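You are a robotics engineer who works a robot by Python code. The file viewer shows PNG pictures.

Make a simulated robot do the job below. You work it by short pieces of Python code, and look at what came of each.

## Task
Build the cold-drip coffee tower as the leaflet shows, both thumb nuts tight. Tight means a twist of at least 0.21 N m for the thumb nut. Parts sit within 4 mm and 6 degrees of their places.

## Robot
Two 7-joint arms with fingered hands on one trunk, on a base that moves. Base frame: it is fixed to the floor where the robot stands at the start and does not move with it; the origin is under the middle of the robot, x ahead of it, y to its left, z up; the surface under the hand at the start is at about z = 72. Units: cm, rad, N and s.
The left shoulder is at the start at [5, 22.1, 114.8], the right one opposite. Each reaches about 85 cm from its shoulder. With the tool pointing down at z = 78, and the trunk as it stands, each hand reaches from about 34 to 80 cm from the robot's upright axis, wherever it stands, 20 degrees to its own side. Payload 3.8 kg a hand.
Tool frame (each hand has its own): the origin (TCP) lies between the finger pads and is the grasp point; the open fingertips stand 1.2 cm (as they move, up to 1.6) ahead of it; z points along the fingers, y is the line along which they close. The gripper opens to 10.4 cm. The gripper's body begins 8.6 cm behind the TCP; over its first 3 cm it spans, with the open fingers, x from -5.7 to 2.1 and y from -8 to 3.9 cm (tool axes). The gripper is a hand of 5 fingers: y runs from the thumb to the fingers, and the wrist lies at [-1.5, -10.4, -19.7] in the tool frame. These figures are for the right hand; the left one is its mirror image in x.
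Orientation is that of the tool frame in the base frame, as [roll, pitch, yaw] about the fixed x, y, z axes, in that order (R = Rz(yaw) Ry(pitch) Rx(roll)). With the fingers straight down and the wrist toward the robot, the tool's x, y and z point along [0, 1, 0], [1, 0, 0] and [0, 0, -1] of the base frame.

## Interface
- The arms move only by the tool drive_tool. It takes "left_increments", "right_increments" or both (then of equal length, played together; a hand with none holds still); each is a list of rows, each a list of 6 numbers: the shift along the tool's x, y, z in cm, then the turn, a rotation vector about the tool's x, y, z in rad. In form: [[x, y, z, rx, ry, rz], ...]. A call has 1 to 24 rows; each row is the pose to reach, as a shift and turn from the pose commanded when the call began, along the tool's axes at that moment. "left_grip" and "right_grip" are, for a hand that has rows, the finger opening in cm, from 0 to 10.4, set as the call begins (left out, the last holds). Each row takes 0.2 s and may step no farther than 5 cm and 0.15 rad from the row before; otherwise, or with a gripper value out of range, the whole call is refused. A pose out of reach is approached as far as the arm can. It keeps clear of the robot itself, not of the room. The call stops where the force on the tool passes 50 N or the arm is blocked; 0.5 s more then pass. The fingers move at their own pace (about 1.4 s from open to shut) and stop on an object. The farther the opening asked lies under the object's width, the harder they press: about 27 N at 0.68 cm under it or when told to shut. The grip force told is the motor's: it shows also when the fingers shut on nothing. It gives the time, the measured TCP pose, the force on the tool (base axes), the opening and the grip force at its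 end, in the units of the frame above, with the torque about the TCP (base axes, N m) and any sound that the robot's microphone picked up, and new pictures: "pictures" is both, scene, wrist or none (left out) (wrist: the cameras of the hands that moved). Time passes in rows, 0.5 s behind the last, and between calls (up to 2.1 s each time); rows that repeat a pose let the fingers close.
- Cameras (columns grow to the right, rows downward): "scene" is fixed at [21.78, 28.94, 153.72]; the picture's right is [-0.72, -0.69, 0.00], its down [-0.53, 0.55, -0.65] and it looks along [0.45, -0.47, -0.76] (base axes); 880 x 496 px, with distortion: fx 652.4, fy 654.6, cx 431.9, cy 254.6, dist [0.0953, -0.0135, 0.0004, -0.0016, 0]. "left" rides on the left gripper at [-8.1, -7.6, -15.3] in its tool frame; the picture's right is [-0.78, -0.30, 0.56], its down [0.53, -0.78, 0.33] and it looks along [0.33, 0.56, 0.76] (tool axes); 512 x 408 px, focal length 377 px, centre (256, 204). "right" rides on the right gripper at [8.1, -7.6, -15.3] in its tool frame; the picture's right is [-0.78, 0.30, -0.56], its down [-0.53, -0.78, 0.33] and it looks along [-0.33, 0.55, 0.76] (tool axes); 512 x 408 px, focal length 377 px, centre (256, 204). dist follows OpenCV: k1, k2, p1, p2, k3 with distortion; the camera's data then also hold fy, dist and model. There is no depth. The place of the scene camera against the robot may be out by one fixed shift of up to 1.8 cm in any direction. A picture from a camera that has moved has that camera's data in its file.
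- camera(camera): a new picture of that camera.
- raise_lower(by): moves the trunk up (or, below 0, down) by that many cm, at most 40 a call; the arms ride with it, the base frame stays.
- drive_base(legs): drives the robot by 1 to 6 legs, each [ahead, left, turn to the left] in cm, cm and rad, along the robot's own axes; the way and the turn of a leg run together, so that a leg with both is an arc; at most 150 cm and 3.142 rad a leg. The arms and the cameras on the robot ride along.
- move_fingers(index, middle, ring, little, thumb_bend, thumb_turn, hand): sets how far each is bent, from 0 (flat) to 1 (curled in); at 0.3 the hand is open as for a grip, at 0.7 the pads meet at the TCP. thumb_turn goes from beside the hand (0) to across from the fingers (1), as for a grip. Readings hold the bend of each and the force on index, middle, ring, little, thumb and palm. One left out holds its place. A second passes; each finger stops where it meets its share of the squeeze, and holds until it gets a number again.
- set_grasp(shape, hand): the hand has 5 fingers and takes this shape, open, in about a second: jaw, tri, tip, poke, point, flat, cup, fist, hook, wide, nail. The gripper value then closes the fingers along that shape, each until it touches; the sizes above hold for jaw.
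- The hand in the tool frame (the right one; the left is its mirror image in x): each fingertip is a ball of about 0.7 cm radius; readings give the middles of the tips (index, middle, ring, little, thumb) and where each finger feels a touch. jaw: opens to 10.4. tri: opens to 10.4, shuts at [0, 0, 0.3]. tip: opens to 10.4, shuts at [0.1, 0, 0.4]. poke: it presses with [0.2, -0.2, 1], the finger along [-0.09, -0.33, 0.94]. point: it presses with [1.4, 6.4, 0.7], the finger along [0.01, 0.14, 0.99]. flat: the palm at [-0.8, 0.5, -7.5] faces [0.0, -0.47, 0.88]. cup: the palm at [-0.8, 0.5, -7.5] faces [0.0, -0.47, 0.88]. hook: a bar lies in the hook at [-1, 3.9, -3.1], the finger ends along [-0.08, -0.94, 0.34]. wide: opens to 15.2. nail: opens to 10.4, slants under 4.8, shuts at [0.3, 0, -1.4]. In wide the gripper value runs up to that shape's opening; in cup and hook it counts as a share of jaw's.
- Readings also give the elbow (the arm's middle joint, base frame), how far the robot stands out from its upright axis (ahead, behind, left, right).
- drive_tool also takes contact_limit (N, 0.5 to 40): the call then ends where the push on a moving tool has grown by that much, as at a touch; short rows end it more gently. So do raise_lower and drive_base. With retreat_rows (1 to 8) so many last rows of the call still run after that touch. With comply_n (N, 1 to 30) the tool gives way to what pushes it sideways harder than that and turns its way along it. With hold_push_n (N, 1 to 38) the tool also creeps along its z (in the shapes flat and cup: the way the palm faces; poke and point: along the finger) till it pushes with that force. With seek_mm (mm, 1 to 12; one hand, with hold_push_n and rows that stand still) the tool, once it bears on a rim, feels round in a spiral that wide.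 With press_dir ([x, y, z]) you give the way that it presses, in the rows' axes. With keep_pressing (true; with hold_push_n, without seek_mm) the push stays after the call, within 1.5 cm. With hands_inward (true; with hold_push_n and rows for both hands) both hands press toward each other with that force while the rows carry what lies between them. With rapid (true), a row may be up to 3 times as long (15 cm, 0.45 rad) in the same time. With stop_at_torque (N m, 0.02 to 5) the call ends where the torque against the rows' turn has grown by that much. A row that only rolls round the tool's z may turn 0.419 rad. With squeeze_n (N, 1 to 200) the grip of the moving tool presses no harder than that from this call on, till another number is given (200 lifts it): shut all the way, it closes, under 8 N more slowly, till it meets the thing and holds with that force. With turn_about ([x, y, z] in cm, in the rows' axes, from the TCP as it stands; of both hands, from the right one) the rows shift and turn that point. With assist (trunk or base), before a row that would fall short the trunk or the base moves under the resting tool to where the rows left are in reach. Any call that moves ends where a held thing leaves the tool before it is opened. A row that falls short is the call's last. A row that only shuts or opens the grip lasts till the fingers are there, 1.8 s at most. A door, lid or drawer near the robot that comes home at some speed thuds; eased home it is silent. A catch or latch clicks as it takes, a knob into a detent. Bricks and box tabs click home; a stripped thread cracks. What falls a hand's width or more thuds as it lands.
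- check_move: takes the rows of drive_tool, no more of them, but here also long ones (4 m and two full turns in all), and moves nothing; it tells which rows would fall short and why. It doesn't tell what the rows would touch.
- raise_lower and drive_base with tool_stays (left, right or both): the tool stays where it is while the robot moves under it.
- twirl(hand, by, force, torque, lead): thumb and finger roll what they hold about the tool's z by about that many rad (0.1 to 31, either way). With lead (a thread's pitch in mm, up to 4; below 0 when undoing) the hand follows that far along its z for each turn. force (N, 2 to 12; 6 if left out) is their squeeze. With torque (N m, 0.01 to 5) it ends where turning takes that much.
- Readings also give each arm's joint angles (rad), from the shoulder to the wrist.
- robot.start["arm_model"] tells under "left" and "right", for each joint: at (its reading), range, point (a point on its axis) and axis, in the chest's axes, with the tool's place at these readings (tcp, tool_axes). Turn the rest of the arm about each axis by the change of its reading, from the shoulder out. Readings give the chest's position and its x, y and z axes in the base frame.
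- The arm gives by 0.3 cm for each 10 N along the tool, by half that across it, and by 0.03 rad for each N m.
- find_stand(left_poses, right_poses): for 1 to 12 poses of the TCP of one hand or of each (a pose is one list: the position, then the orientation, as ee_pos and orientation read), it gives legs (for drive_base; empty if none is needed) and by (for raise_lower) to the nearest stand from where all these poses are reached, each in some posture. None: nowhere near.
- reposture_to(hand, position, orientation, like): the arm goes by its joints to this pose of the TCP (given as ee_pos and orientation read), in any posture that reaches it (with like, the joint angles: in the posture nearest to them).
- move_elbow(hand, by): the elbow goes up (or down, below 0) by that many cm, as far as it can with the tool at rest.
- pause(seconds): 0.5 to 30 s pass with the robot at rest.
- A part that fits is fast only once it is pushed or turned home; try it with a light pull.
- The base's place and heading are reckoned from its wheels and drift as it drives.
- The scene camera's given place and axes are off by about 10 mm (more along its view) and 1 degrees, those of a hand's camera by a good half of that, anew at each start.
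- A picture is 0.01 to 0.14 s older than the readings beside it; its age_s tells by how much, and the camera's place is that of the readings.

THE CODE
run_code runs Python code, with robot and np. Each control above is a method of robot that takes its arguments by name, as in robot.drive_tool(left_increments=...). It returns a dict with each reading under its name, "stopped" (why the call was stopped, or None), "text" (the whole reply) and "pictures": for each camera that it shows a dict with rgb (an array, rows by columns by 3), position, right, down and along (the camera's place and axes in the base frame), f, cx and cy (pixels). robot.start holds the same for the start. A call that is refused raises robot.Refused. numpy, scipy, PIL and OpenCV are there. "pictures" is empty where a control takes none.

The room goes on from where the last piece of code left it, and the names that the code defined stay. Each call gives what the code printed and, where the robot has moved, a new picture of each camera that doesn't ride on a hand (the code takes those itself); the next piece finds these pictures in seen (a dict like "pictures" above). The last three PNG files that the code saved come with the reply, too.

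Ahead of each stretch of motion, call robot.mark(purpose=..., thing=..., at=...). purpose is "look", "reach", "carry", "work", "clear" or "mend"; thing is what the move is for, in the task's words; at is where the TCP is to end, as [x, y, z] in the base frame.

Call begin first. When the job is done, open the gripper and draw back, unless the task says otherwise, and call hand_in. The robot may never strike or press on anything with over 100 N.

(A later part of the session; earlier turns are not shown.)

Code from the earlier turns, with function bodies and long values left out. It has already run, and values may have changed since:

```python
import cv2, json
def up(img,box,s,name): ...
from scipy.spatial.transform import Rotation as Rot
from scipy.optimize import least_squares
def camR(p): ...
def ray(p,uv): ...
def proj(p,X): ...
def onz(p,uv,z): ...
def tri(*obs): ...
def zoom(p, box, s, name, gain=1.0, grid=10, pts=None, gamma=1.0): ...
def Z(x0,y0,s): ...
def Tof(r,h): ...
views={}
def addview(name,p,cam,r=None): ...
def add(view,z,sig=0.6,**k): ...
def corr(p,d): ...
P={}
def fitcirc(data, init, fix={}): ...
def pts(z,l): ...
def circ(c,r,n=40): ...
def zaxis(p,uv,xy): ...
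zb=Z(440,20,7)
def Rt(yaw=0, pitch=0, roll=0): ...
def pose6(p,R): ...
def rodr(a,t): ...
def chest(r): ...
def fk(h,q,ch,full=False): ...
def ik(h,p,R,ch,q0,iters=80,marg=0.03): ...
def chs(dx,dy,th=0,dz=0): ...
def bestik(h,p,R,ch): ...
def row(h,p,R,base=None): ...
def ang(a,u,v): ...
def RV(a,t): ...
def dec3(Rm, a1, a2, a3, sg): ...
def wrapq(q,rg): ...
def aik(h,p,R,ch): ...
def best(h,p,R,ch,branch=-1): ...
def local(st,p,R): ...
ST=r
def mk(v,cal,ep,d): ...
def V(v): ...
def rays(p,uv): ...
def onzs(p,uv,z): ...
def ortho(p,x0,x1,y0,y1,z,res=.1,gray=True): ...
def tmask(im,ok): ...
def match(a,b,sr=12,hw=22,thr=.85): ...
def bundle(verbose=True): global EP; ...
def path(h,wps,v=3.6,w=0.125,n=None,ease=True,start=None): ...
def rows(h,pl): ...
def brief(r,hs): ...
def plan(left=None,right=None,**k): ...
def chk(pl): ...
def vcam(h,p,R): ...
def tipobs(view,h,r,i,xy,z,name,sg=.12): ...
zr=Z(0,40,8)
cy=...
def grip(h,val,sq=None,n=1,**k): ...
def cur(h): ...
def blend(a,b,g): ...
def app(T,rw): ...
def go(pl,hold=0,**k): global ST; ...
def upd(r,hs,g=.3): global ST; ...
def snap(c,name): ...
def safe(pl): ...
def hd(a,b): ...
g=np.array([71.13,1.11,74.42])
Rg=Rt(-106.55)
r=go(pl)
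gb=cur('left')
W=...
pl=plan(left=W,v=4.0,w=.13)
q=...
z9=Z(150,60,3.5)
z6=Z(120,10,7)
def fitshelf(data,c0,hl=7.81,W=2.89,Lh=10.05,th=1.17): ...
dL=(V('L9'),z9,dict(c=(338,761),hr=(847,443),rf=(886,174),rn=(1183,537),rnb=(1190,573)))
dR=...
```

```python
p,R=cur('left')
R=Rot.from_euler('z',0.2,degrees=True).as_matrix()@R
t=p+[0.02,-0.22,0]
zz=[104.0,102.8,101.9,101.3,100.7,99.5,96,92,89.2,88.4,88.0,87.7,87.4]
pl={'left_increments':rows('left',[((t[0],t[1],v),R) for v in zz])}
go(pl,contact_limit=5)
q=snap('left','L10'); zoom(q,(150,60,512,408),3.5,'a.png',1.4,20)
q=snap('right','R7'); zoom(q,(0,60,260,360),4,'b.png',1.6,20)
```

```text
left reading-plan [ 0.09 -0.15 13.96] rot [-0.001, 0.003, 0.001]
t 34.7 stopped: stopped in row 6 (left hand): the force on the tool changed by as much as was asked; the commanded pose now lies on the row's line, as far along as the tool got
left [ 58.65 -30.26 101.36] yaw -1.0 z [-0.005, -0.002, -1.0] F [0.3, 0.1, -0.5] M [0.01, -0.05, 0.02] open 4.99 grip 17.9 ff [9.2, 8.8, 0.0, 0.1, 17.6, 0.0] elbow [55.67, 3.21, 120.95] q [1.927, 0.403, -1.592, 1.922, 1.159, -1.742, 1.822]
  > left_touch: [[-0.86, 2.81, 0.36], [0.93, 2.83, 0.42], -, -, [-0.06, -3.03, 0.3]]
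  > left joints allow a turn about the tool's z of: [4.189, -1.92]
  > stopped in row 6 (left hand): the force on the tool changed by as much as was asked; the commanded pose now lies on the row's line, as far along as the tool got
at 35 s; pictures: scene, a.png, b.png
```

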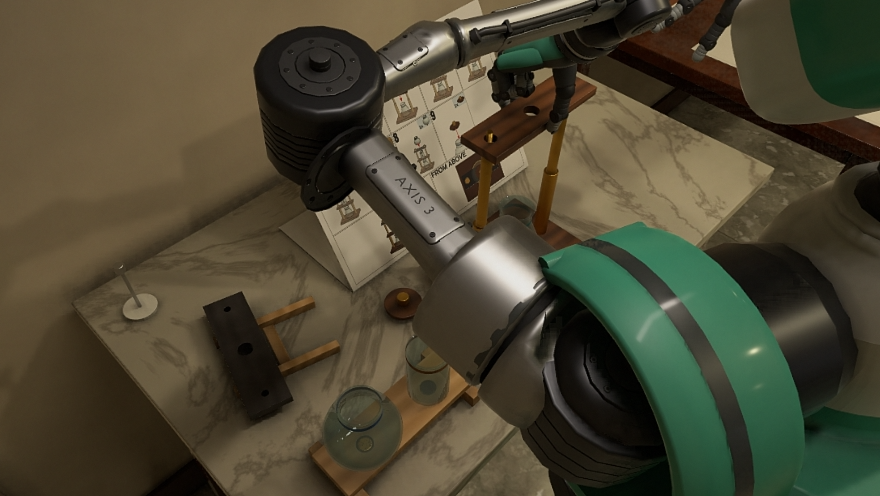

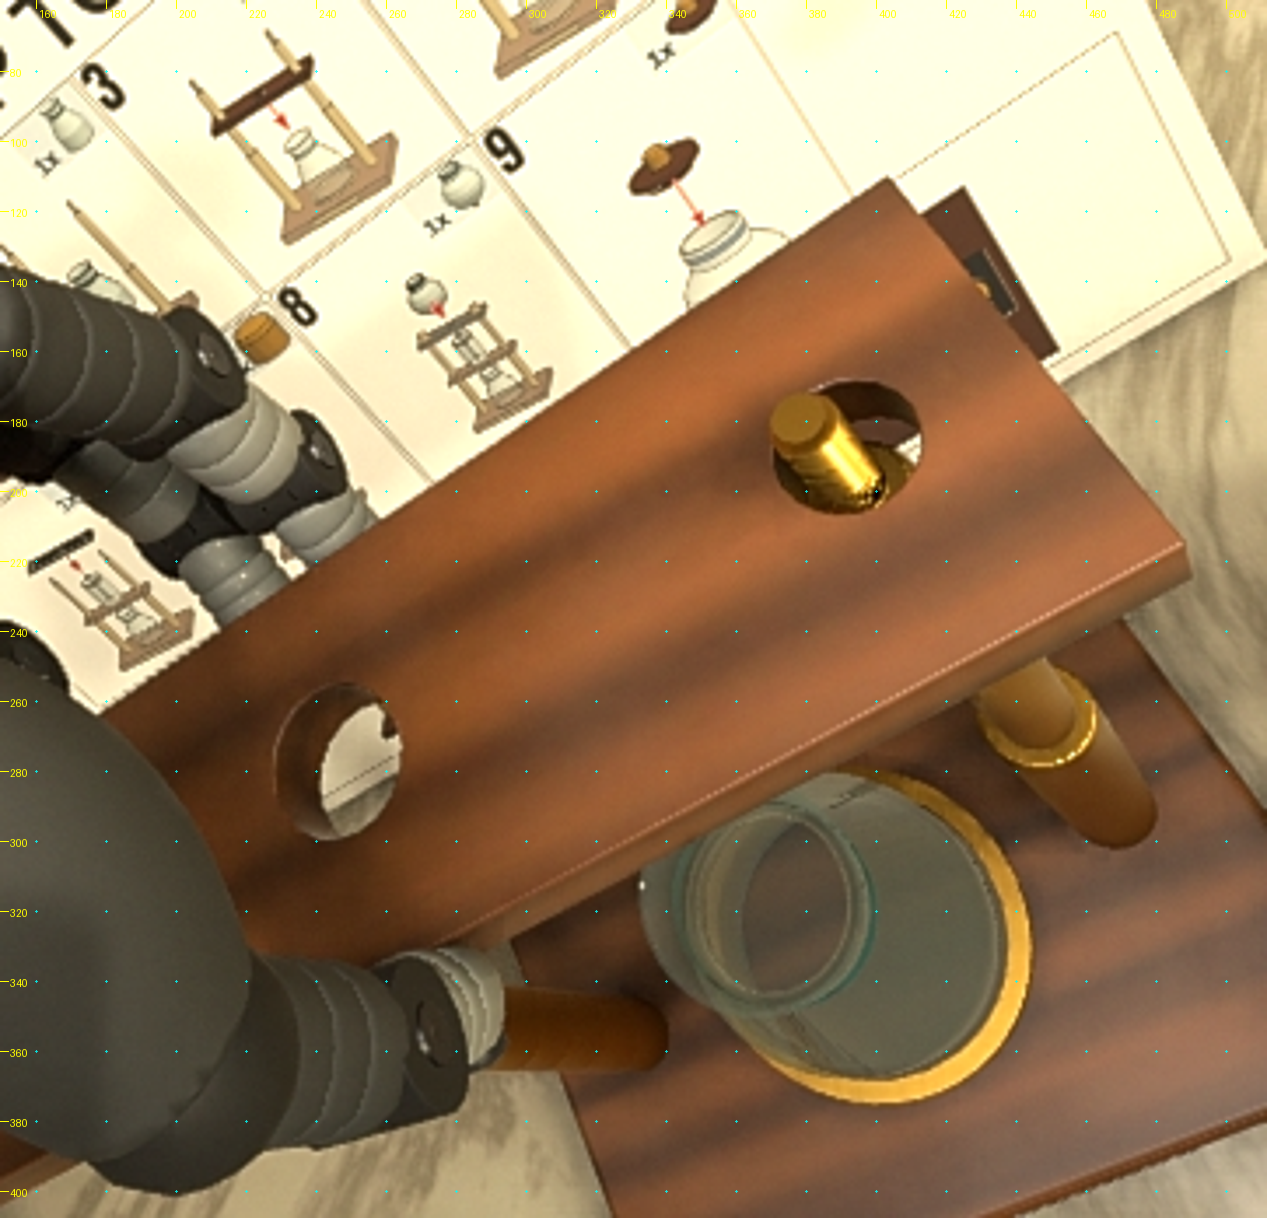

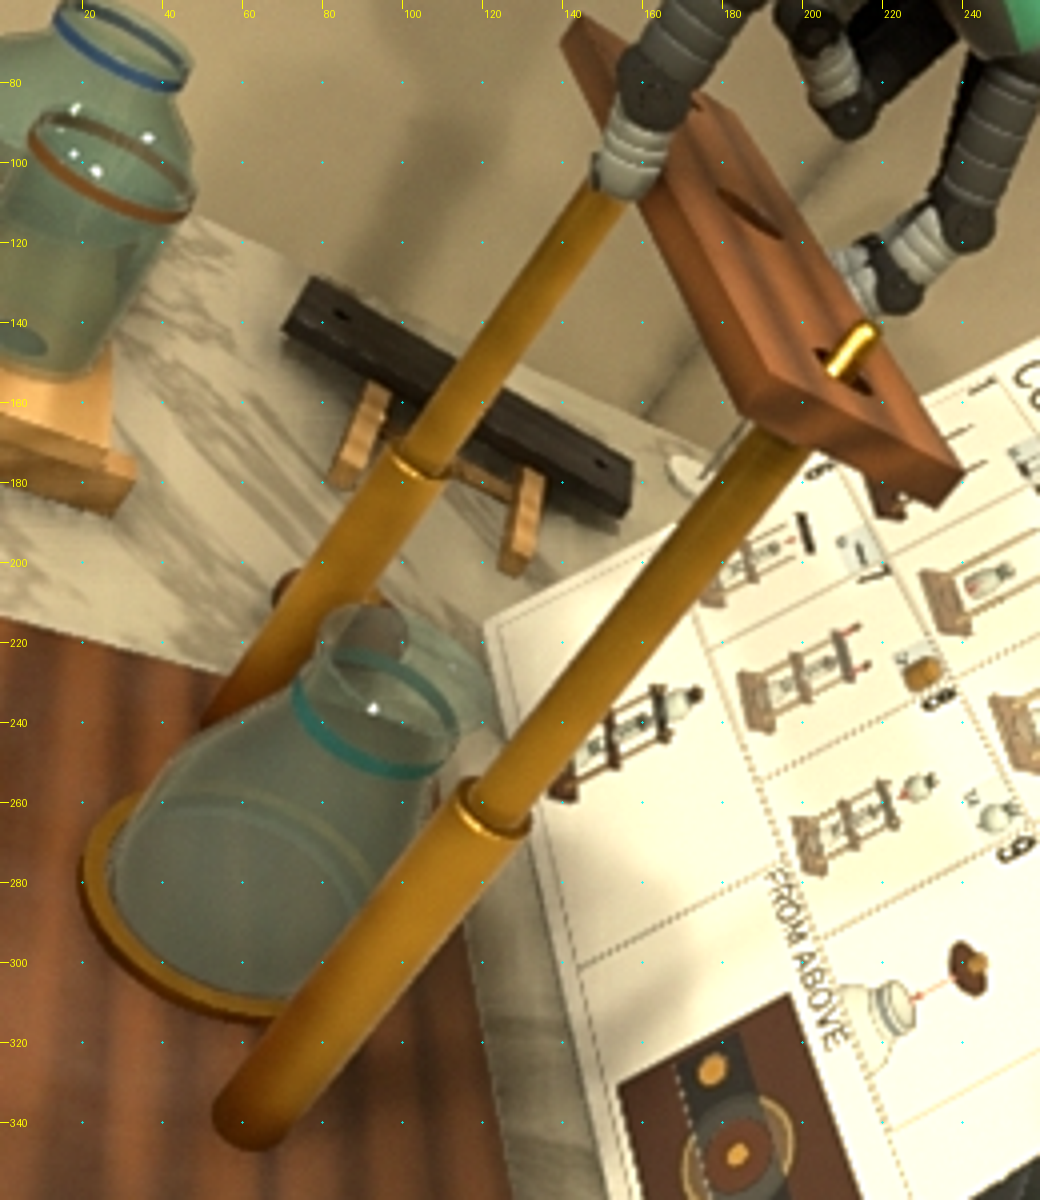

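```python
z7=Z(0,60,4)
q=V('L10')
print('stud top',onz(q,z9(803,421),P['pRt'][2]),'hole',onz(q,z9(848,446),101.55),'sh1',onz(q,z9(1037,718),P['pR1'][2]))
dL=(V('L10'),z9,dict(c=(338,761),hr=(848,446),rf=(889,177),rn=(1185,540),rnb=(1191,576)))
dR=(V('R7'),z7,dict(rn=(772,373),rnb=(741,412),rf=(964,472),rfb=(935,509),ln=(579,14),lnb=(560,43),c=(749,212)))
x=fitshelf([dL,dR],[58.5,-30,101.5])
zoom(q,(360,155,430,220),14,'a.png',1.6,10,pts=np.r_[proj(q,circ(P['pR2'],.7)),proj(q,circ(P['pRt'],.3,16))])
s=snap('scene','S1'); zoom(s,(455,60,605,180),8,'b.png',1.8,10,pts=proj(s,[P['pLt'],P['pRt']]))
```

```text
stud top [ 58.51 -37.65 102.73] hole [ 58.53 -37.88 101.55] sh1 [ 58.4  -37.61  86.84]
centre [ 58.71 -30.04 101.57] rot deg [-0.07  0.04 -1.27] dims [ 2.87 10.04  1.16] rms 0.69
hole L [ 58.88 -22.23 101.56] post [ 58.73 -22.2  102.75] [ 58.71 -22.22  86.82]
hole R [ 58.54 -37.85 101.58] post [ 58.4  -37.85 102.73] [ 58.4  -37.83  86.84]
at 35 s; pictures: a.png, b.png
```

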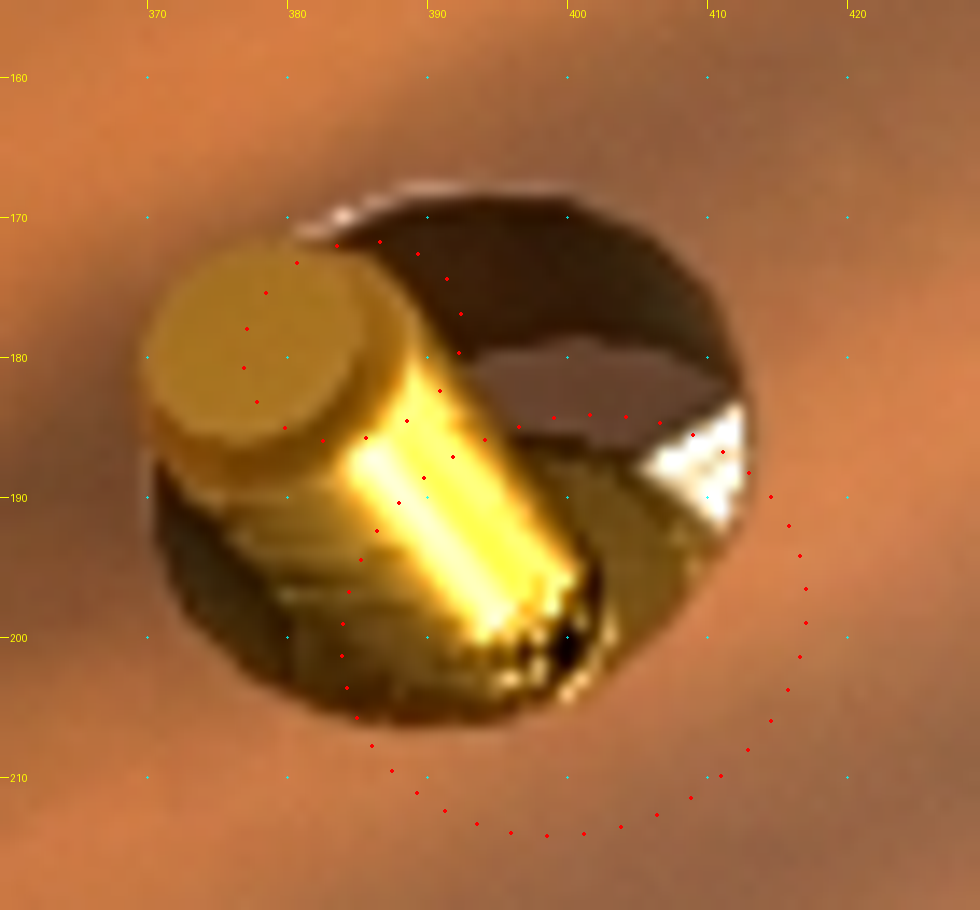

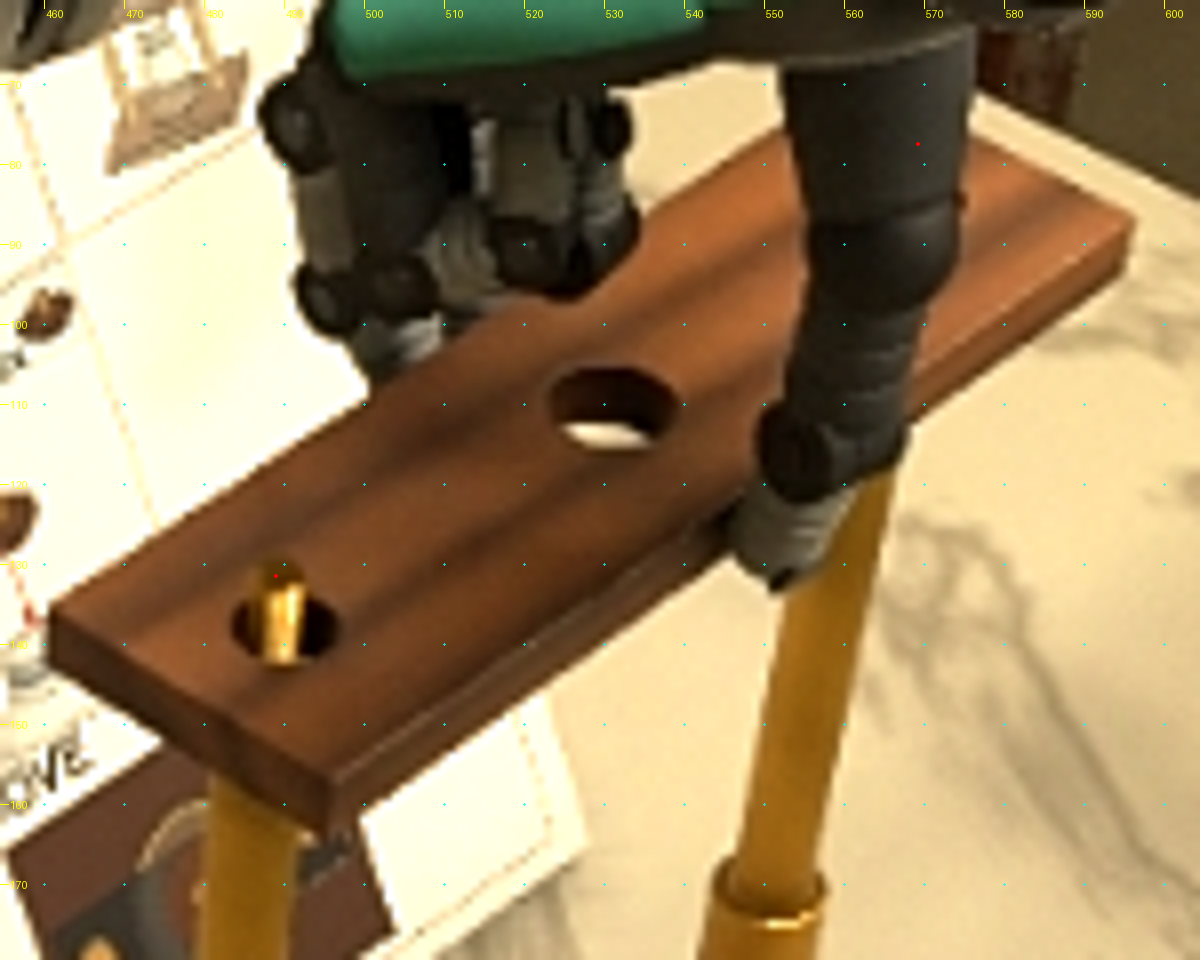

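```python
p,R=cur('left')
t=p+[-0.05,0.22,0]
zz=[101.45,101.4,101.0,100.4,99,96,92,89.2,88.4,88.0,87.7,87.4]
pl={'left_increments':rows('left',[((t[0],t[1],v),R) for v in zz])}
go(pl,contact_limit=5)
q=snap('left','L11'); zoom(q,(150,60,512,408),3.5,'a.png',1.4,20)
q=snap('right','R8'); zoom(q,(0,60,260,360),4,'b.png',1.6,20)
```

```text
left reading-plan [ 0.08 -0.12  0.41] rot [-0.0, -0.002, 0.0]
t 41.6 stopped: stopped in row 12 (left hand): the force on the tool changed by as much as was asked; the commanded pose now lies on the row's line, as far along as the tool got
left [ 58.68 -30.16  87.81] yaw -1.0 z [-0.003, -0.002, -1.0] F [0.3, -0.1, 0.7] M [0.05, -0.01, 0.0] open 5.0 grip 18.0 ff [9.1, 8.8, 0.0, 0.0, 17.4, 0.0] elbow [56.3, 2.83, 114.61] q [1.728, 0.386, -1.796, 1.922, 0.904, -1.59, 1.958]
  > left_touch: [[-0.92, 2.84, 0.38], [0.88, 2.79, 0.49], -, -, [-0.03, -3.0, 0.26]]
  > left joints allow a turn about the tool's z of: [4.363, -1.396]
  > stopped in row 12 (left hand): the force on the tool changed by as much as was asked; the commanded pose now lies on the row's line, as far along as the tool got
at 42 s; pictures: scene, a.png, b.png
```

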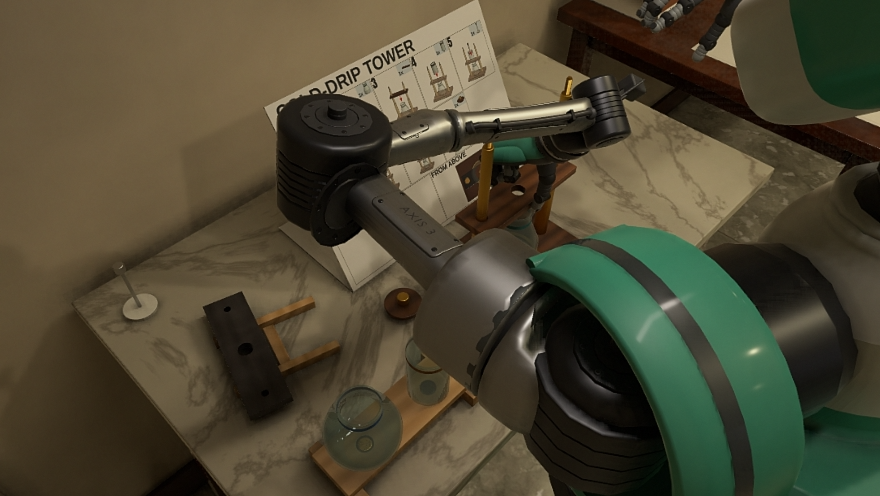

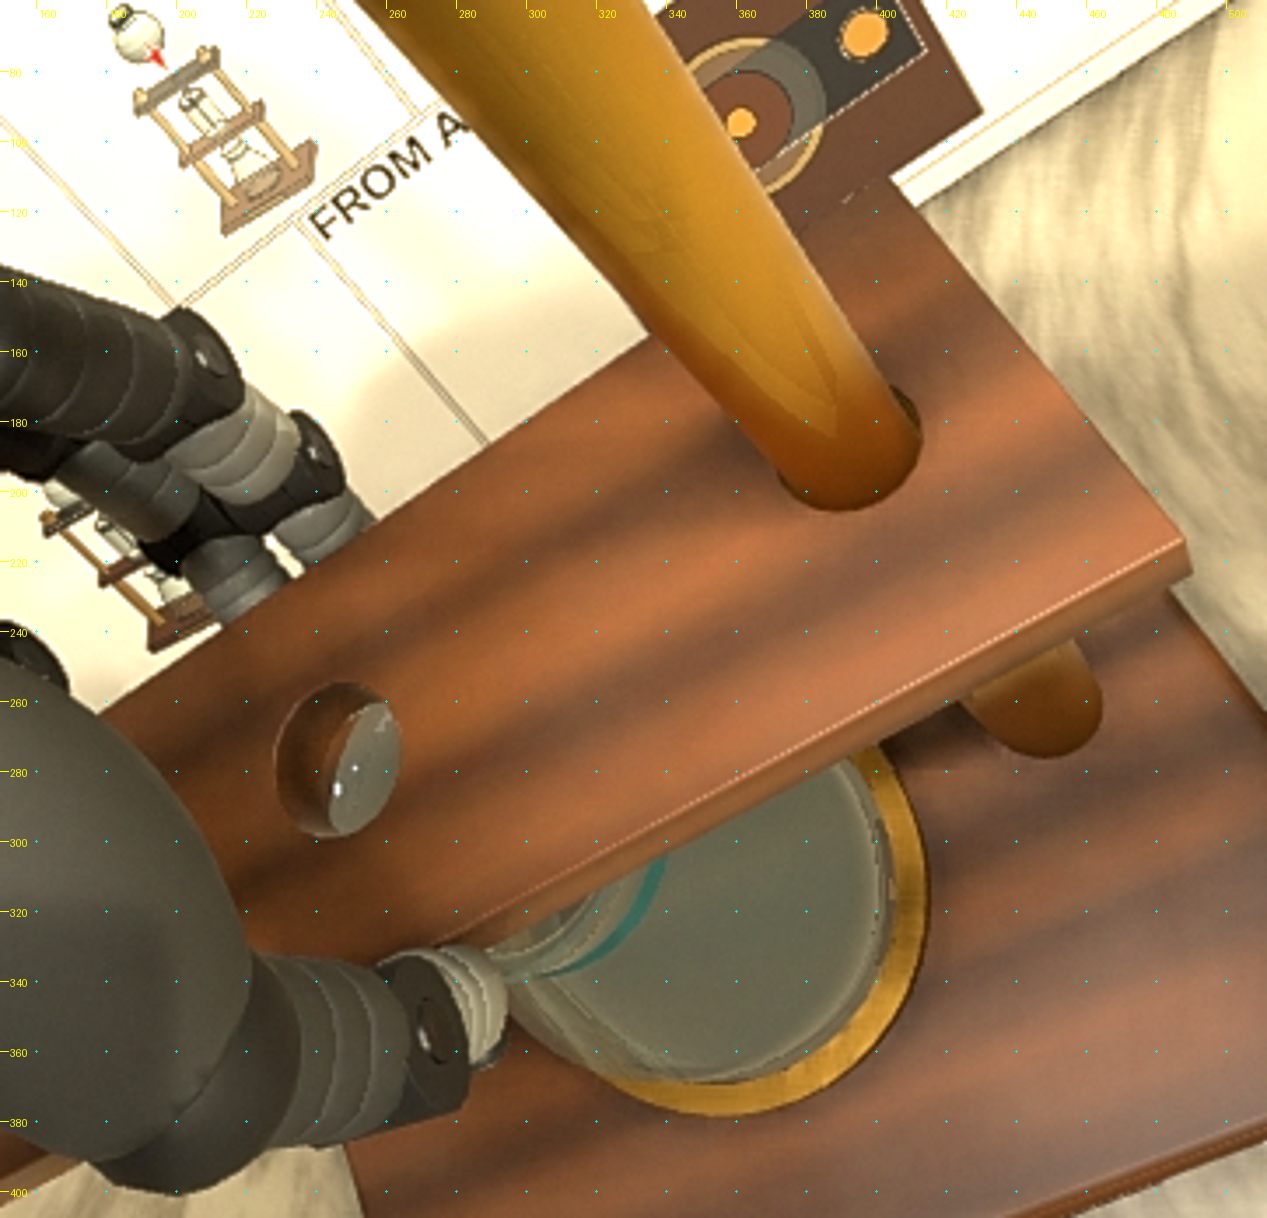

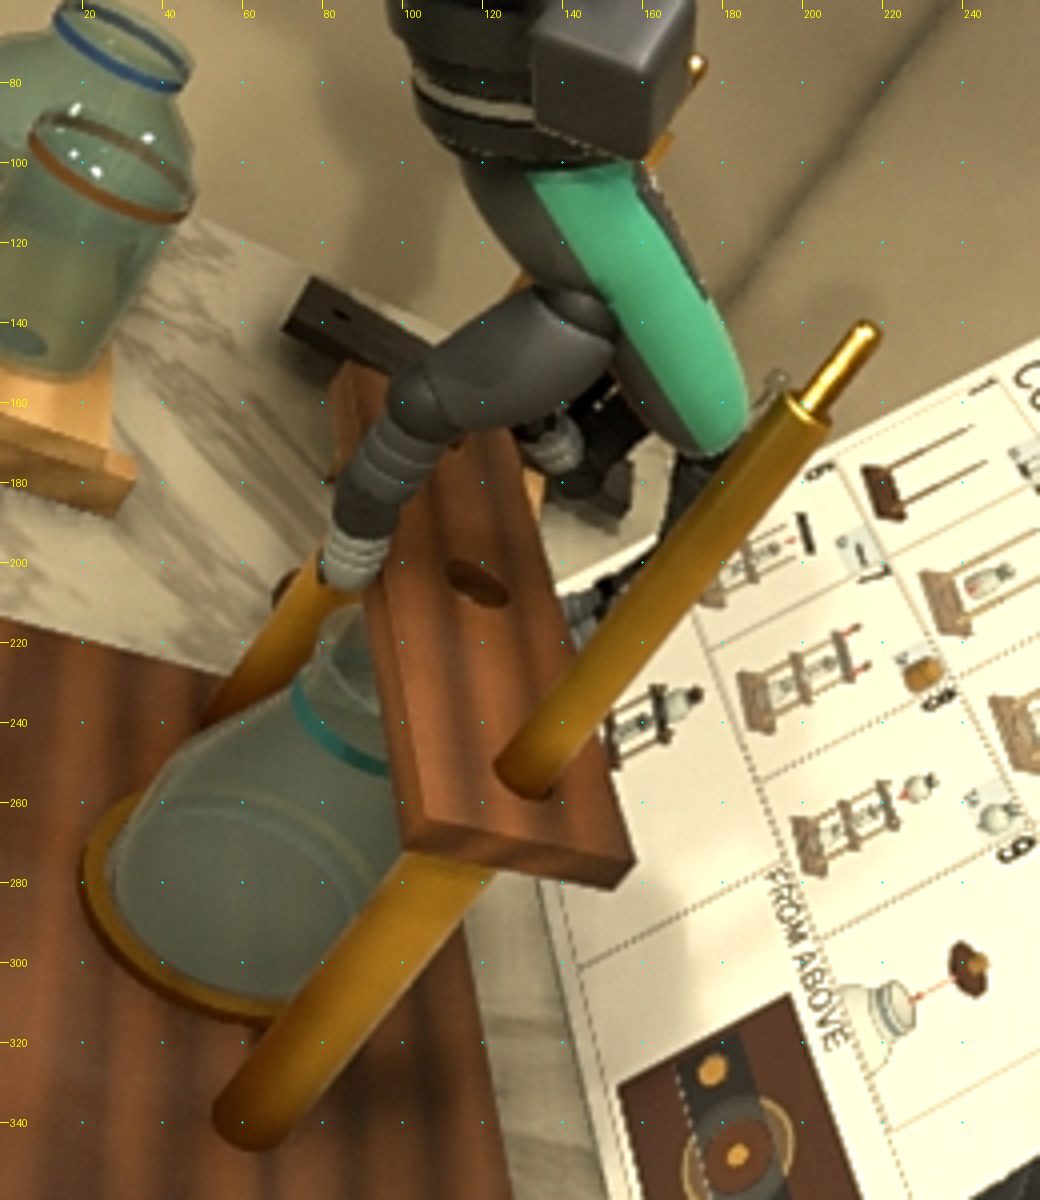

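```python
print('shelf hole from L11',onz(V('L11'),z9(338,759),88.0), 'R8',onz(V('R8'),z7(477,583),88.0))
p,R=cur('left')
robot.mark(purpose='reach',thing='glass cylinder',at=[50.9,-3.7,83.4])
W=[(p+[0,0,8],R),((59.0,-29.8,103),R),((60.5,-24,107.5),Rt(-22)),((57,-11,103),Rt(-75)),((52,-4.3,95),Rt(-106)),((51,-3.7,90.5),Rt(-110))]
pl=plan(left=W,v=4.4,w=.14); pl['left_increments']=[[0]*6]*2+pl['left_increments']
if safe(pl):
    go(pl,left_grip=7.8); print(ST['left_fingertips'])
    q=snap('left','L12'); zoom(q,(180,150,512,408),4,'a.png',1.4,20,pts=proj(q,circ(cy[0][:3],cy[0][3])))
    q=snap('right','R9'); zoom(q,(0,60,260,360),4,'b.png',1.6,20)
```

```text
shelf hole from L11 [ 58.73 -29.9   88.  ] R8 [ 58.81 -29.84  88.  ]
22 rows every row is in reach
left reading-plan [ 0.03  0.22 -0.15] rot [-0.002, 0.001, 0.001]
t 47.4 stopped: None
left [51.03 -3.48 90.35] yaw -109.9 z [-0.001, -0.002, -1.0] F [-0.2, -0.7, -0.5] M [0.01, 0.02, 0.01] open 8.0 grip 0.0 ff [0.0, 0.0, 0.1, 0.0, 0.0, 0.1] elbow [37.7, 32.62, 114.91] q [1.464, 1.679, -1.497, 2.361, 2.021, -1.042, -1.045]
  > left joints allow a turn about the tool's z of: [2.793, -0.349]
[[-0.9, 4.55, 0.44], [0.97, 4.62, 0.45], [2.55, -0.73, -5.61], [3.6, -0.77, -6.16], [-0.01, -4.65, 0.3]]
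at 47 s; pictures: scene, a.png, b.png
```

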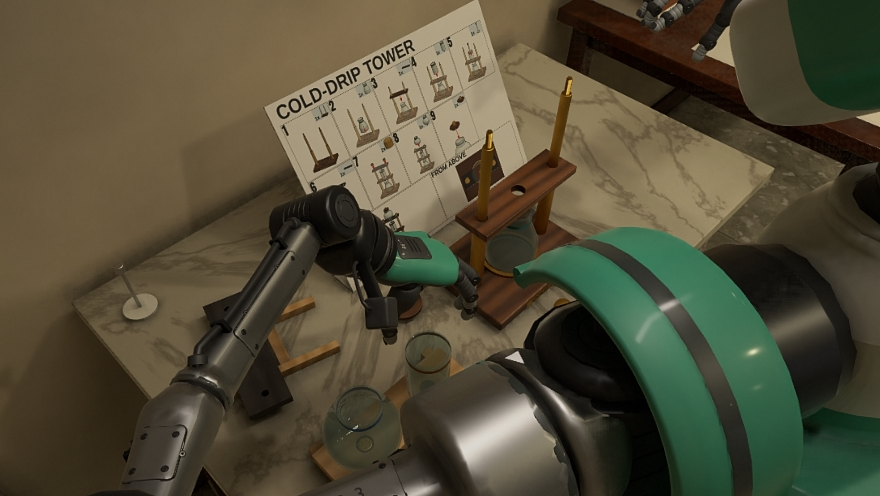

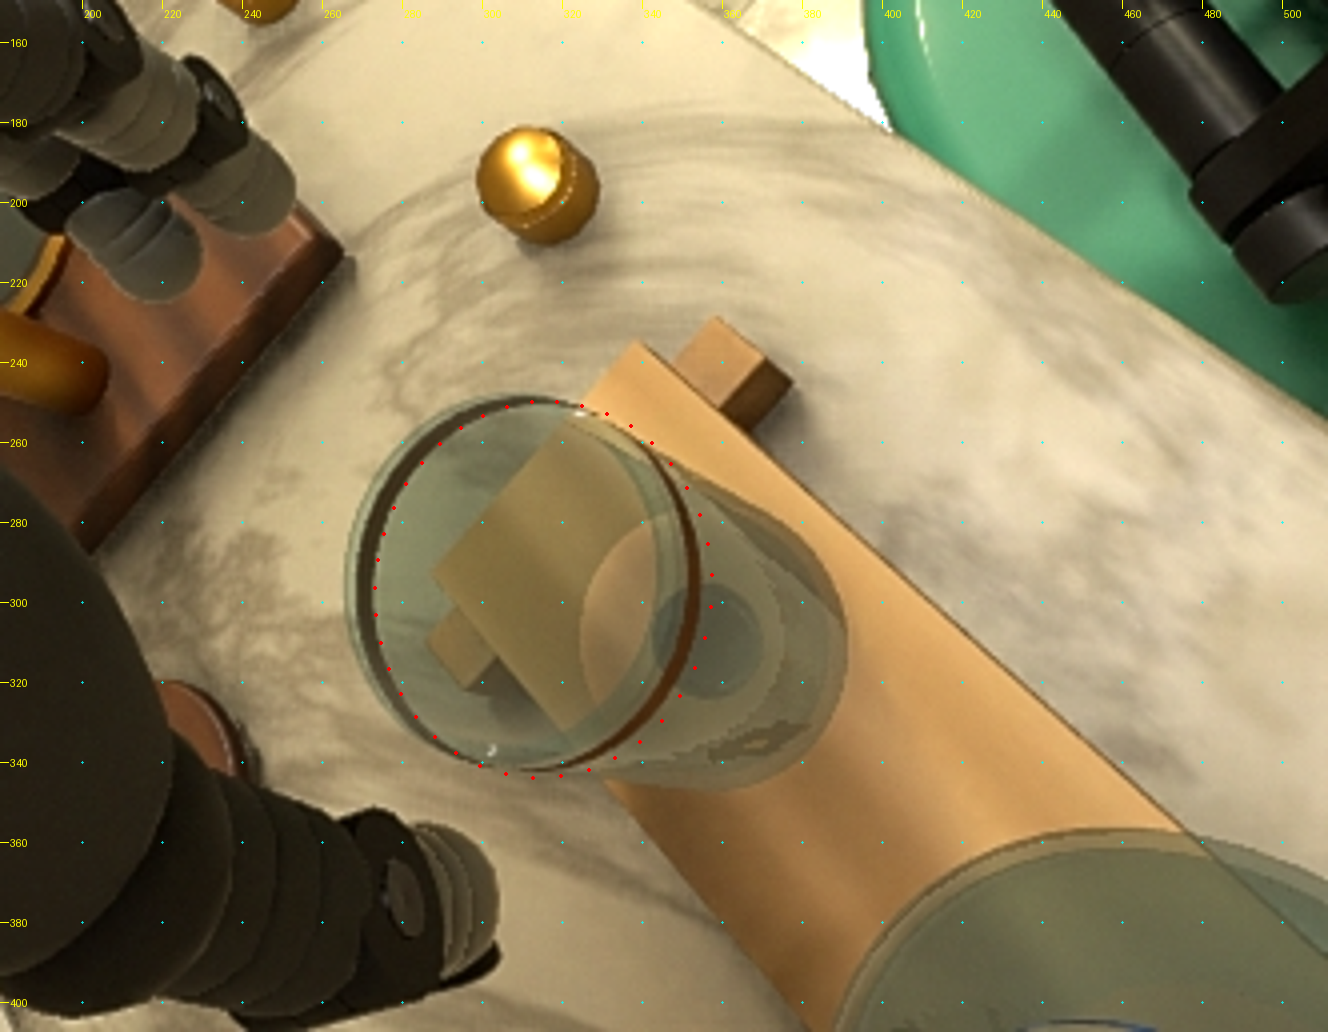

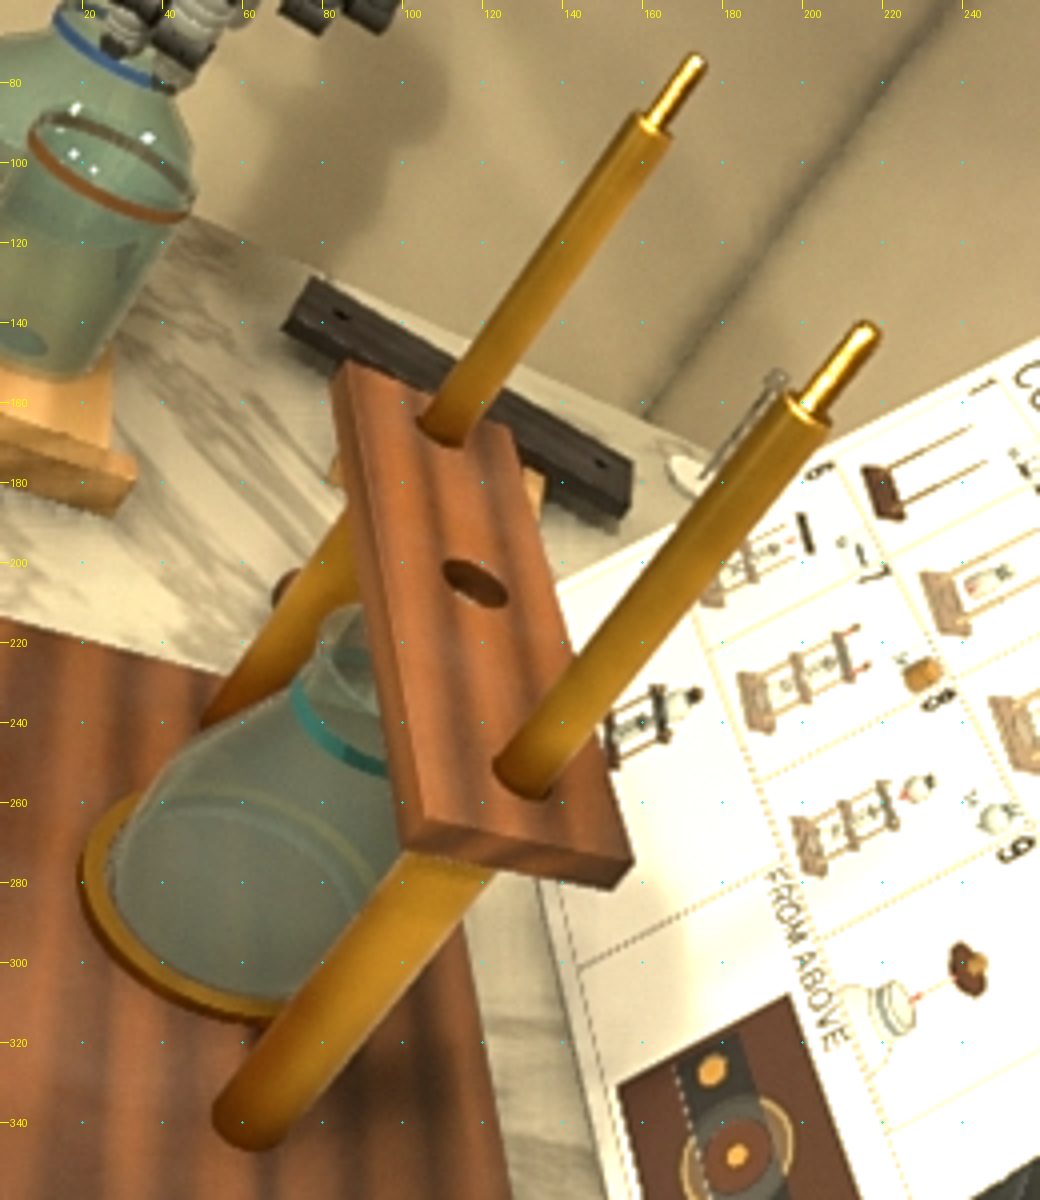

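```python
def shift(a,b,box):
    x0,y0,x1,y1=box
    A=cv2.cvtColor(views[a]['p']['rgb'],cv2.COLOR_RGB2GRAY).astype(np.float32)[y0:y1,x0:x1];B=cv2.cvtColor(views[b]['p']['rgb'],cv2.COLOR_RGB2GRAY).astype(np.float32)[y0:y1,x0:x1]
    w=np.eye(2,3,dtype=np.float32)
    cc,w=cv2.findTransformECC(A,B,w,cv2.MOTION_TRANSLATION,(3,100,1e-5),None,3); return np.round(w[:,2],2),round(cc,3)
print('base foot',shift('R2','R9',(40,320,140,390)),'stud',shift('R2','R9',(190,135,225,170)),'leaflet',shift('R2','R9',(150,300,230,390)))
zc2=Z(180,150,4)
cy=fitcirc([(V('L0'),pts(zb,[(500,565),(400,590),(300,650),(230,730),(210,810),(235,910),(300,975),(400,1012),(480,1020)])),(V('R2'),pts(zr,[(60,440),(120,510),(220,570),(330,598),(380,560),(320,490),(220,432),(120,402)])),(V('L12'),pts(zc2,[(366,590),(385,500),(450,420),(530,399),(620,425),(680,500),(694,590),(670,680),(600,752),(520,770),(420,725)]))],[51,-3,84,3]);print('cyl band',cy)
print('rim',fitcirc([(V('L12'),pts(zc2,[(345,590),(365,495),(430,420),(365,680)]))],[51,-3,84,3],{0:cy[0][0],1:cy[0][1]}))
print('foot',fitcirc([(V('L12'),pts(zc2,[(790,530),(835,590),(849,650),(830,725),(780,775),(720,790)]))],[51,-3,76,3],{0:cy[0][0],1:cy[0][1]}))
print('stem',fitcirc([(V('L12'),pts(zc2,[(710,582),(763,640),(708,699),(652,640)]))],[51,-3,75,1],{3:1.05}),zaxis(V('L12'),zc2(708,640),cy[0][:2]))
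print('rack top',tri((V('L12'),zc2(435,574)),(V('R0'),Z(0,0,3.5)(0,515))),tri((V('L12'),zc2(638,341)),(V('R0'),Z(0,0,3.5)(144,597))),tri((V('L12'),zc2(435,574)),(V('R0'),Z(0,0,3.5)(144,597))))
print(onz(V('L12'),zc2(525,172),74.0),P['nutL'])
```

```text
base foot (array([ 0.3 , -0.34], dtype=float32), 0.964) stud (array([ 0.24, -0.25], dtype=float32), 0.942) leaflet (array([ 0.32, -0.4 ], dtype=float32), 0.986)
cyl band (array([50.99, -3.83, 83.64,  2.89]), 0.076)
rim (array([50.99, -3.83, 84.32,  2.89]), 0.021)
foot (array([50.99, -3.83, 75.51,  2.77]), 0.044)
stem (array([50.66, -3.13, 77.55,  1.05]), 0.002) (np.float64(75.38502676505136), np.float64(0.031007858647709795))
rack top (array([52.36, -6.35, 80.78]), [0.46, 0.46]) (array([49.56, -8.58, 80.09]), [2.82, 2.82]) (array([54.25, -9.19, 75.54]), [0.05, 0.05])
[ 46.14 -15.27  74.  ] [ 46.1  -15.29  73.98]
at 47 s; pictures: none, as the robot has not moved
```

```python
g=np.array([50.99,-3.80,83.55]);Rg=Rt(-110)
pl={'left_increments':rows('left',[(g+[0,0,d],Rg) for d in (5.3,3,1.3,0.35,0)])}
r=go(pl)
if np.linalg.norm(r['left_wrist_force'])<2.5:
    grip('left',0,10)
q=snap('left','L13'); zoom(q,(150,150,480,408),4,'a.png',1.5,20,pts=proj(q,circ(cy[0][:3],cy[0][3])))
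```

```text
left reading-plan [-0.06  0.08  0.11] rot [-0.002, 0.001, 0.003]
t 48.7 stopped: None
left [50.93 -3.72 83.66] yaw -109.8 z [-0.001, -0.002, -1.0] F [-1.3, 0.3, 0.1] M [0.01, 0.01, -0.02] open 8.0 grip 0.0 ff [0.0, 0.1, 0.1, 0.0, 0.0, 0.0] elbow [39.21, 32.03, 113.94] q [1.333, 1.609, -1.595, 2.297, 1.911, -0.883, -1.117]
  > left joints allow a turn about the tool's z of: [2.967, -0.524]
left reading-plan [-0.05  0.03  0.08] rot [-0.002, 0.001, 0.002]
t 51.6 stopped: None
left [50.92 -3.75 83.66] yaw -109.8 z [-0.001, -0.002, -1.0] F [0.6, -0.1, 0.1] M [-0.04, -0.03, 0.02] open 4.7 grip 10.3 ff [4.7, 5.7, 0.0, 0.0, 9.7, 0.0] elbow [39.21, 32.03, 113.94] q [1.333, 1.609, -1.593, 2.299, 1.911, -0.881, -1.117]
  > left_mean force: [-0.22, -0.08, -0.04]
  > left_touch: [[-0.66, 2.38, 0.36], [0.8, 2.39, 0.36], -, -, [0.0, -3.02, 0.25]]
  > right_mean force: [-0.07, -0.02, 0.06]
  > left joints allow a turn about the tool's z of: [2.967, -0.524]
[[-0.86, 2.8, 0.4], [0.89, 2.96, 0.31], [2.51, -0.56, -6.5], [3.58, -0.71, -6.95], [-0.05, -3.66, 0.31]]
at 52 s; pictures: scene, a.png
```

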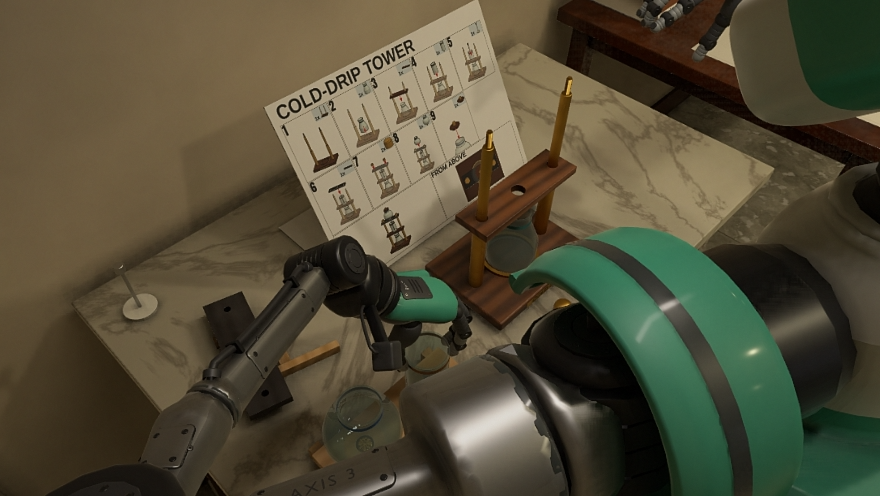

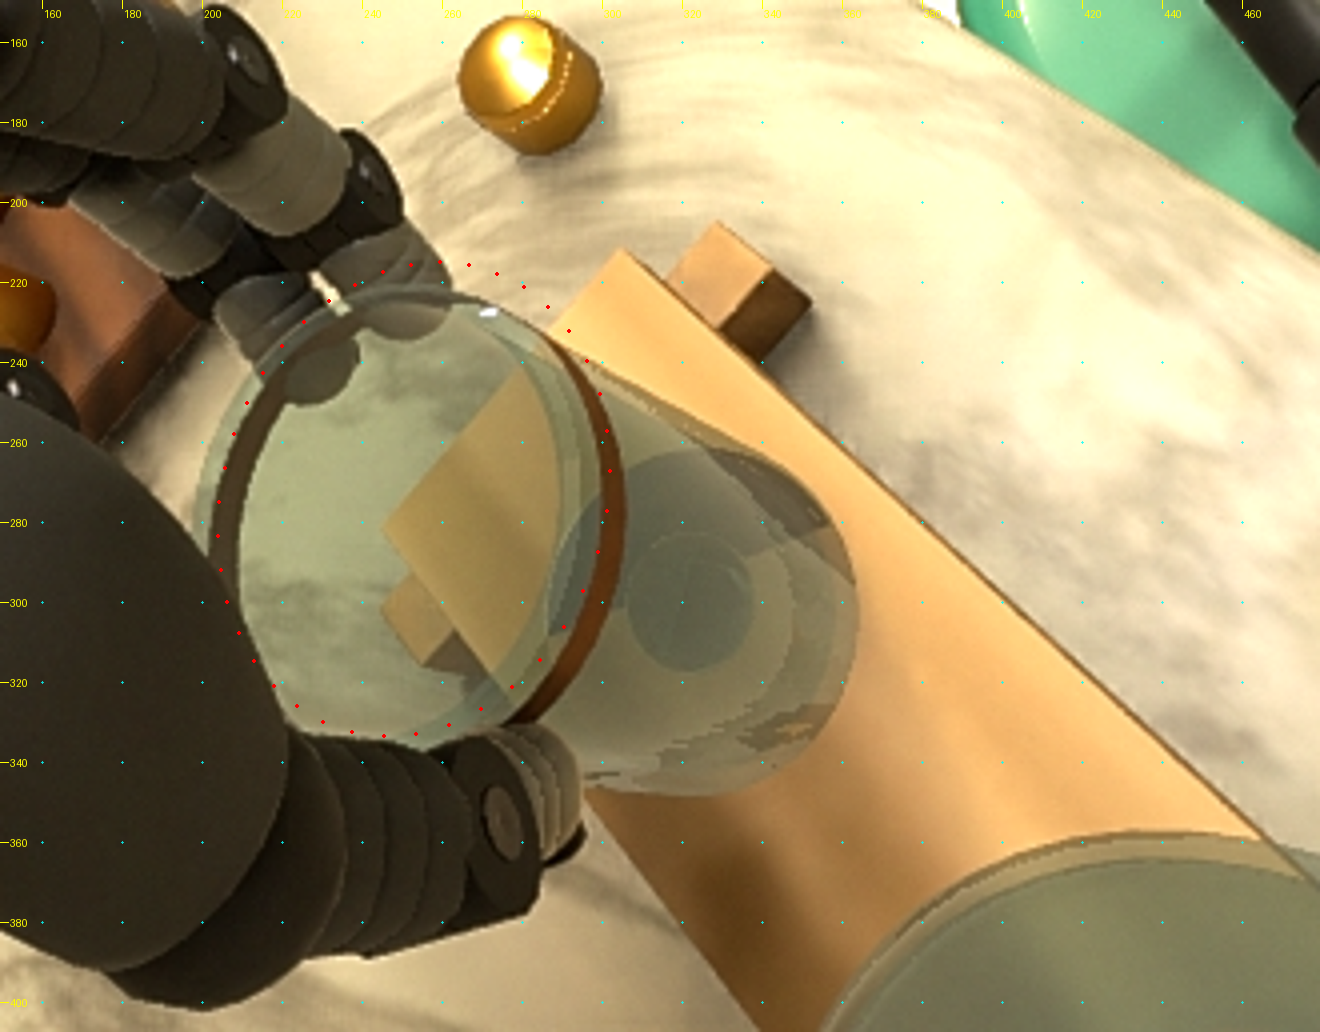

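```python
gc=cur('left'); p,R=gc
robot.mark(purpose='carry',thing='glass cylinder',at=[58.7,-29.9,96.3])
lift=[(p+[0.02*d/1,0.035*d,d],R) for d in (0.7,2.0,3.8)]
W=[(p+[0.6,0.1,8],Rt(-109)),((58,-6,99),Rt(-90)),((65,-13,104.5),Rt(-64)),((66,-22,105.5),Rt(-44)),((62.5,-29,104.3),Rt(-27)),((58.9,-29.95,101.2),Rt(-20))]
pl={'left_increments':rows('left',lift+path('left',W,v=3.8,w=.135,start=lift[-1]))}
if safe(pl):
    go(pl); print(ST['left_fingertips'])
    q=snap('left','L14'); zoom(q,(170,180,430,408),5,'a.png',1.5,20)
    q=snap('right','R10'); zoom(q,(90,70,240,230),8,'b.png',1.6,10)
```

```text
19 rows every row is in reach
left reading-plan [-0.06  0.16 -0.18] rot [0.003, -0.005, -0.004]
t 55.9 stopped: None
left [ 58.84 -29.79 101.02] yaw -20.2 z [0.005, 0.003, -1.0] F [-0.1, -0.1, -1.4] M [0.02, 0.02, 0.0] open 4.69 grip 10.2 ff [3.8, 6.3, 0.1, 0.0, 10.2, 0.1] elbow [56.04, 7.31, 117.52] q [1.813, 0.536, -1.475, 2.025, 1.063, -1.618, 1.473]
  > left_touch: [[-0.67, 2.24, 0.34], [0.86, 2.31, 0.4], -, -, [0.12, -3.08, 0.26]]
  > left joints allow a turn about the tool's z of: [3.84, -2.269]
[[-0.9, 2.82, 0.45], [0.84, 2.87, 0.44], [2.49, -0.42, -6.56], [3.66, -0.5, -7.09], [-0.05, -3.66, 0.31]]
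at 56 s; pictures: scene, a.png, b.png
```

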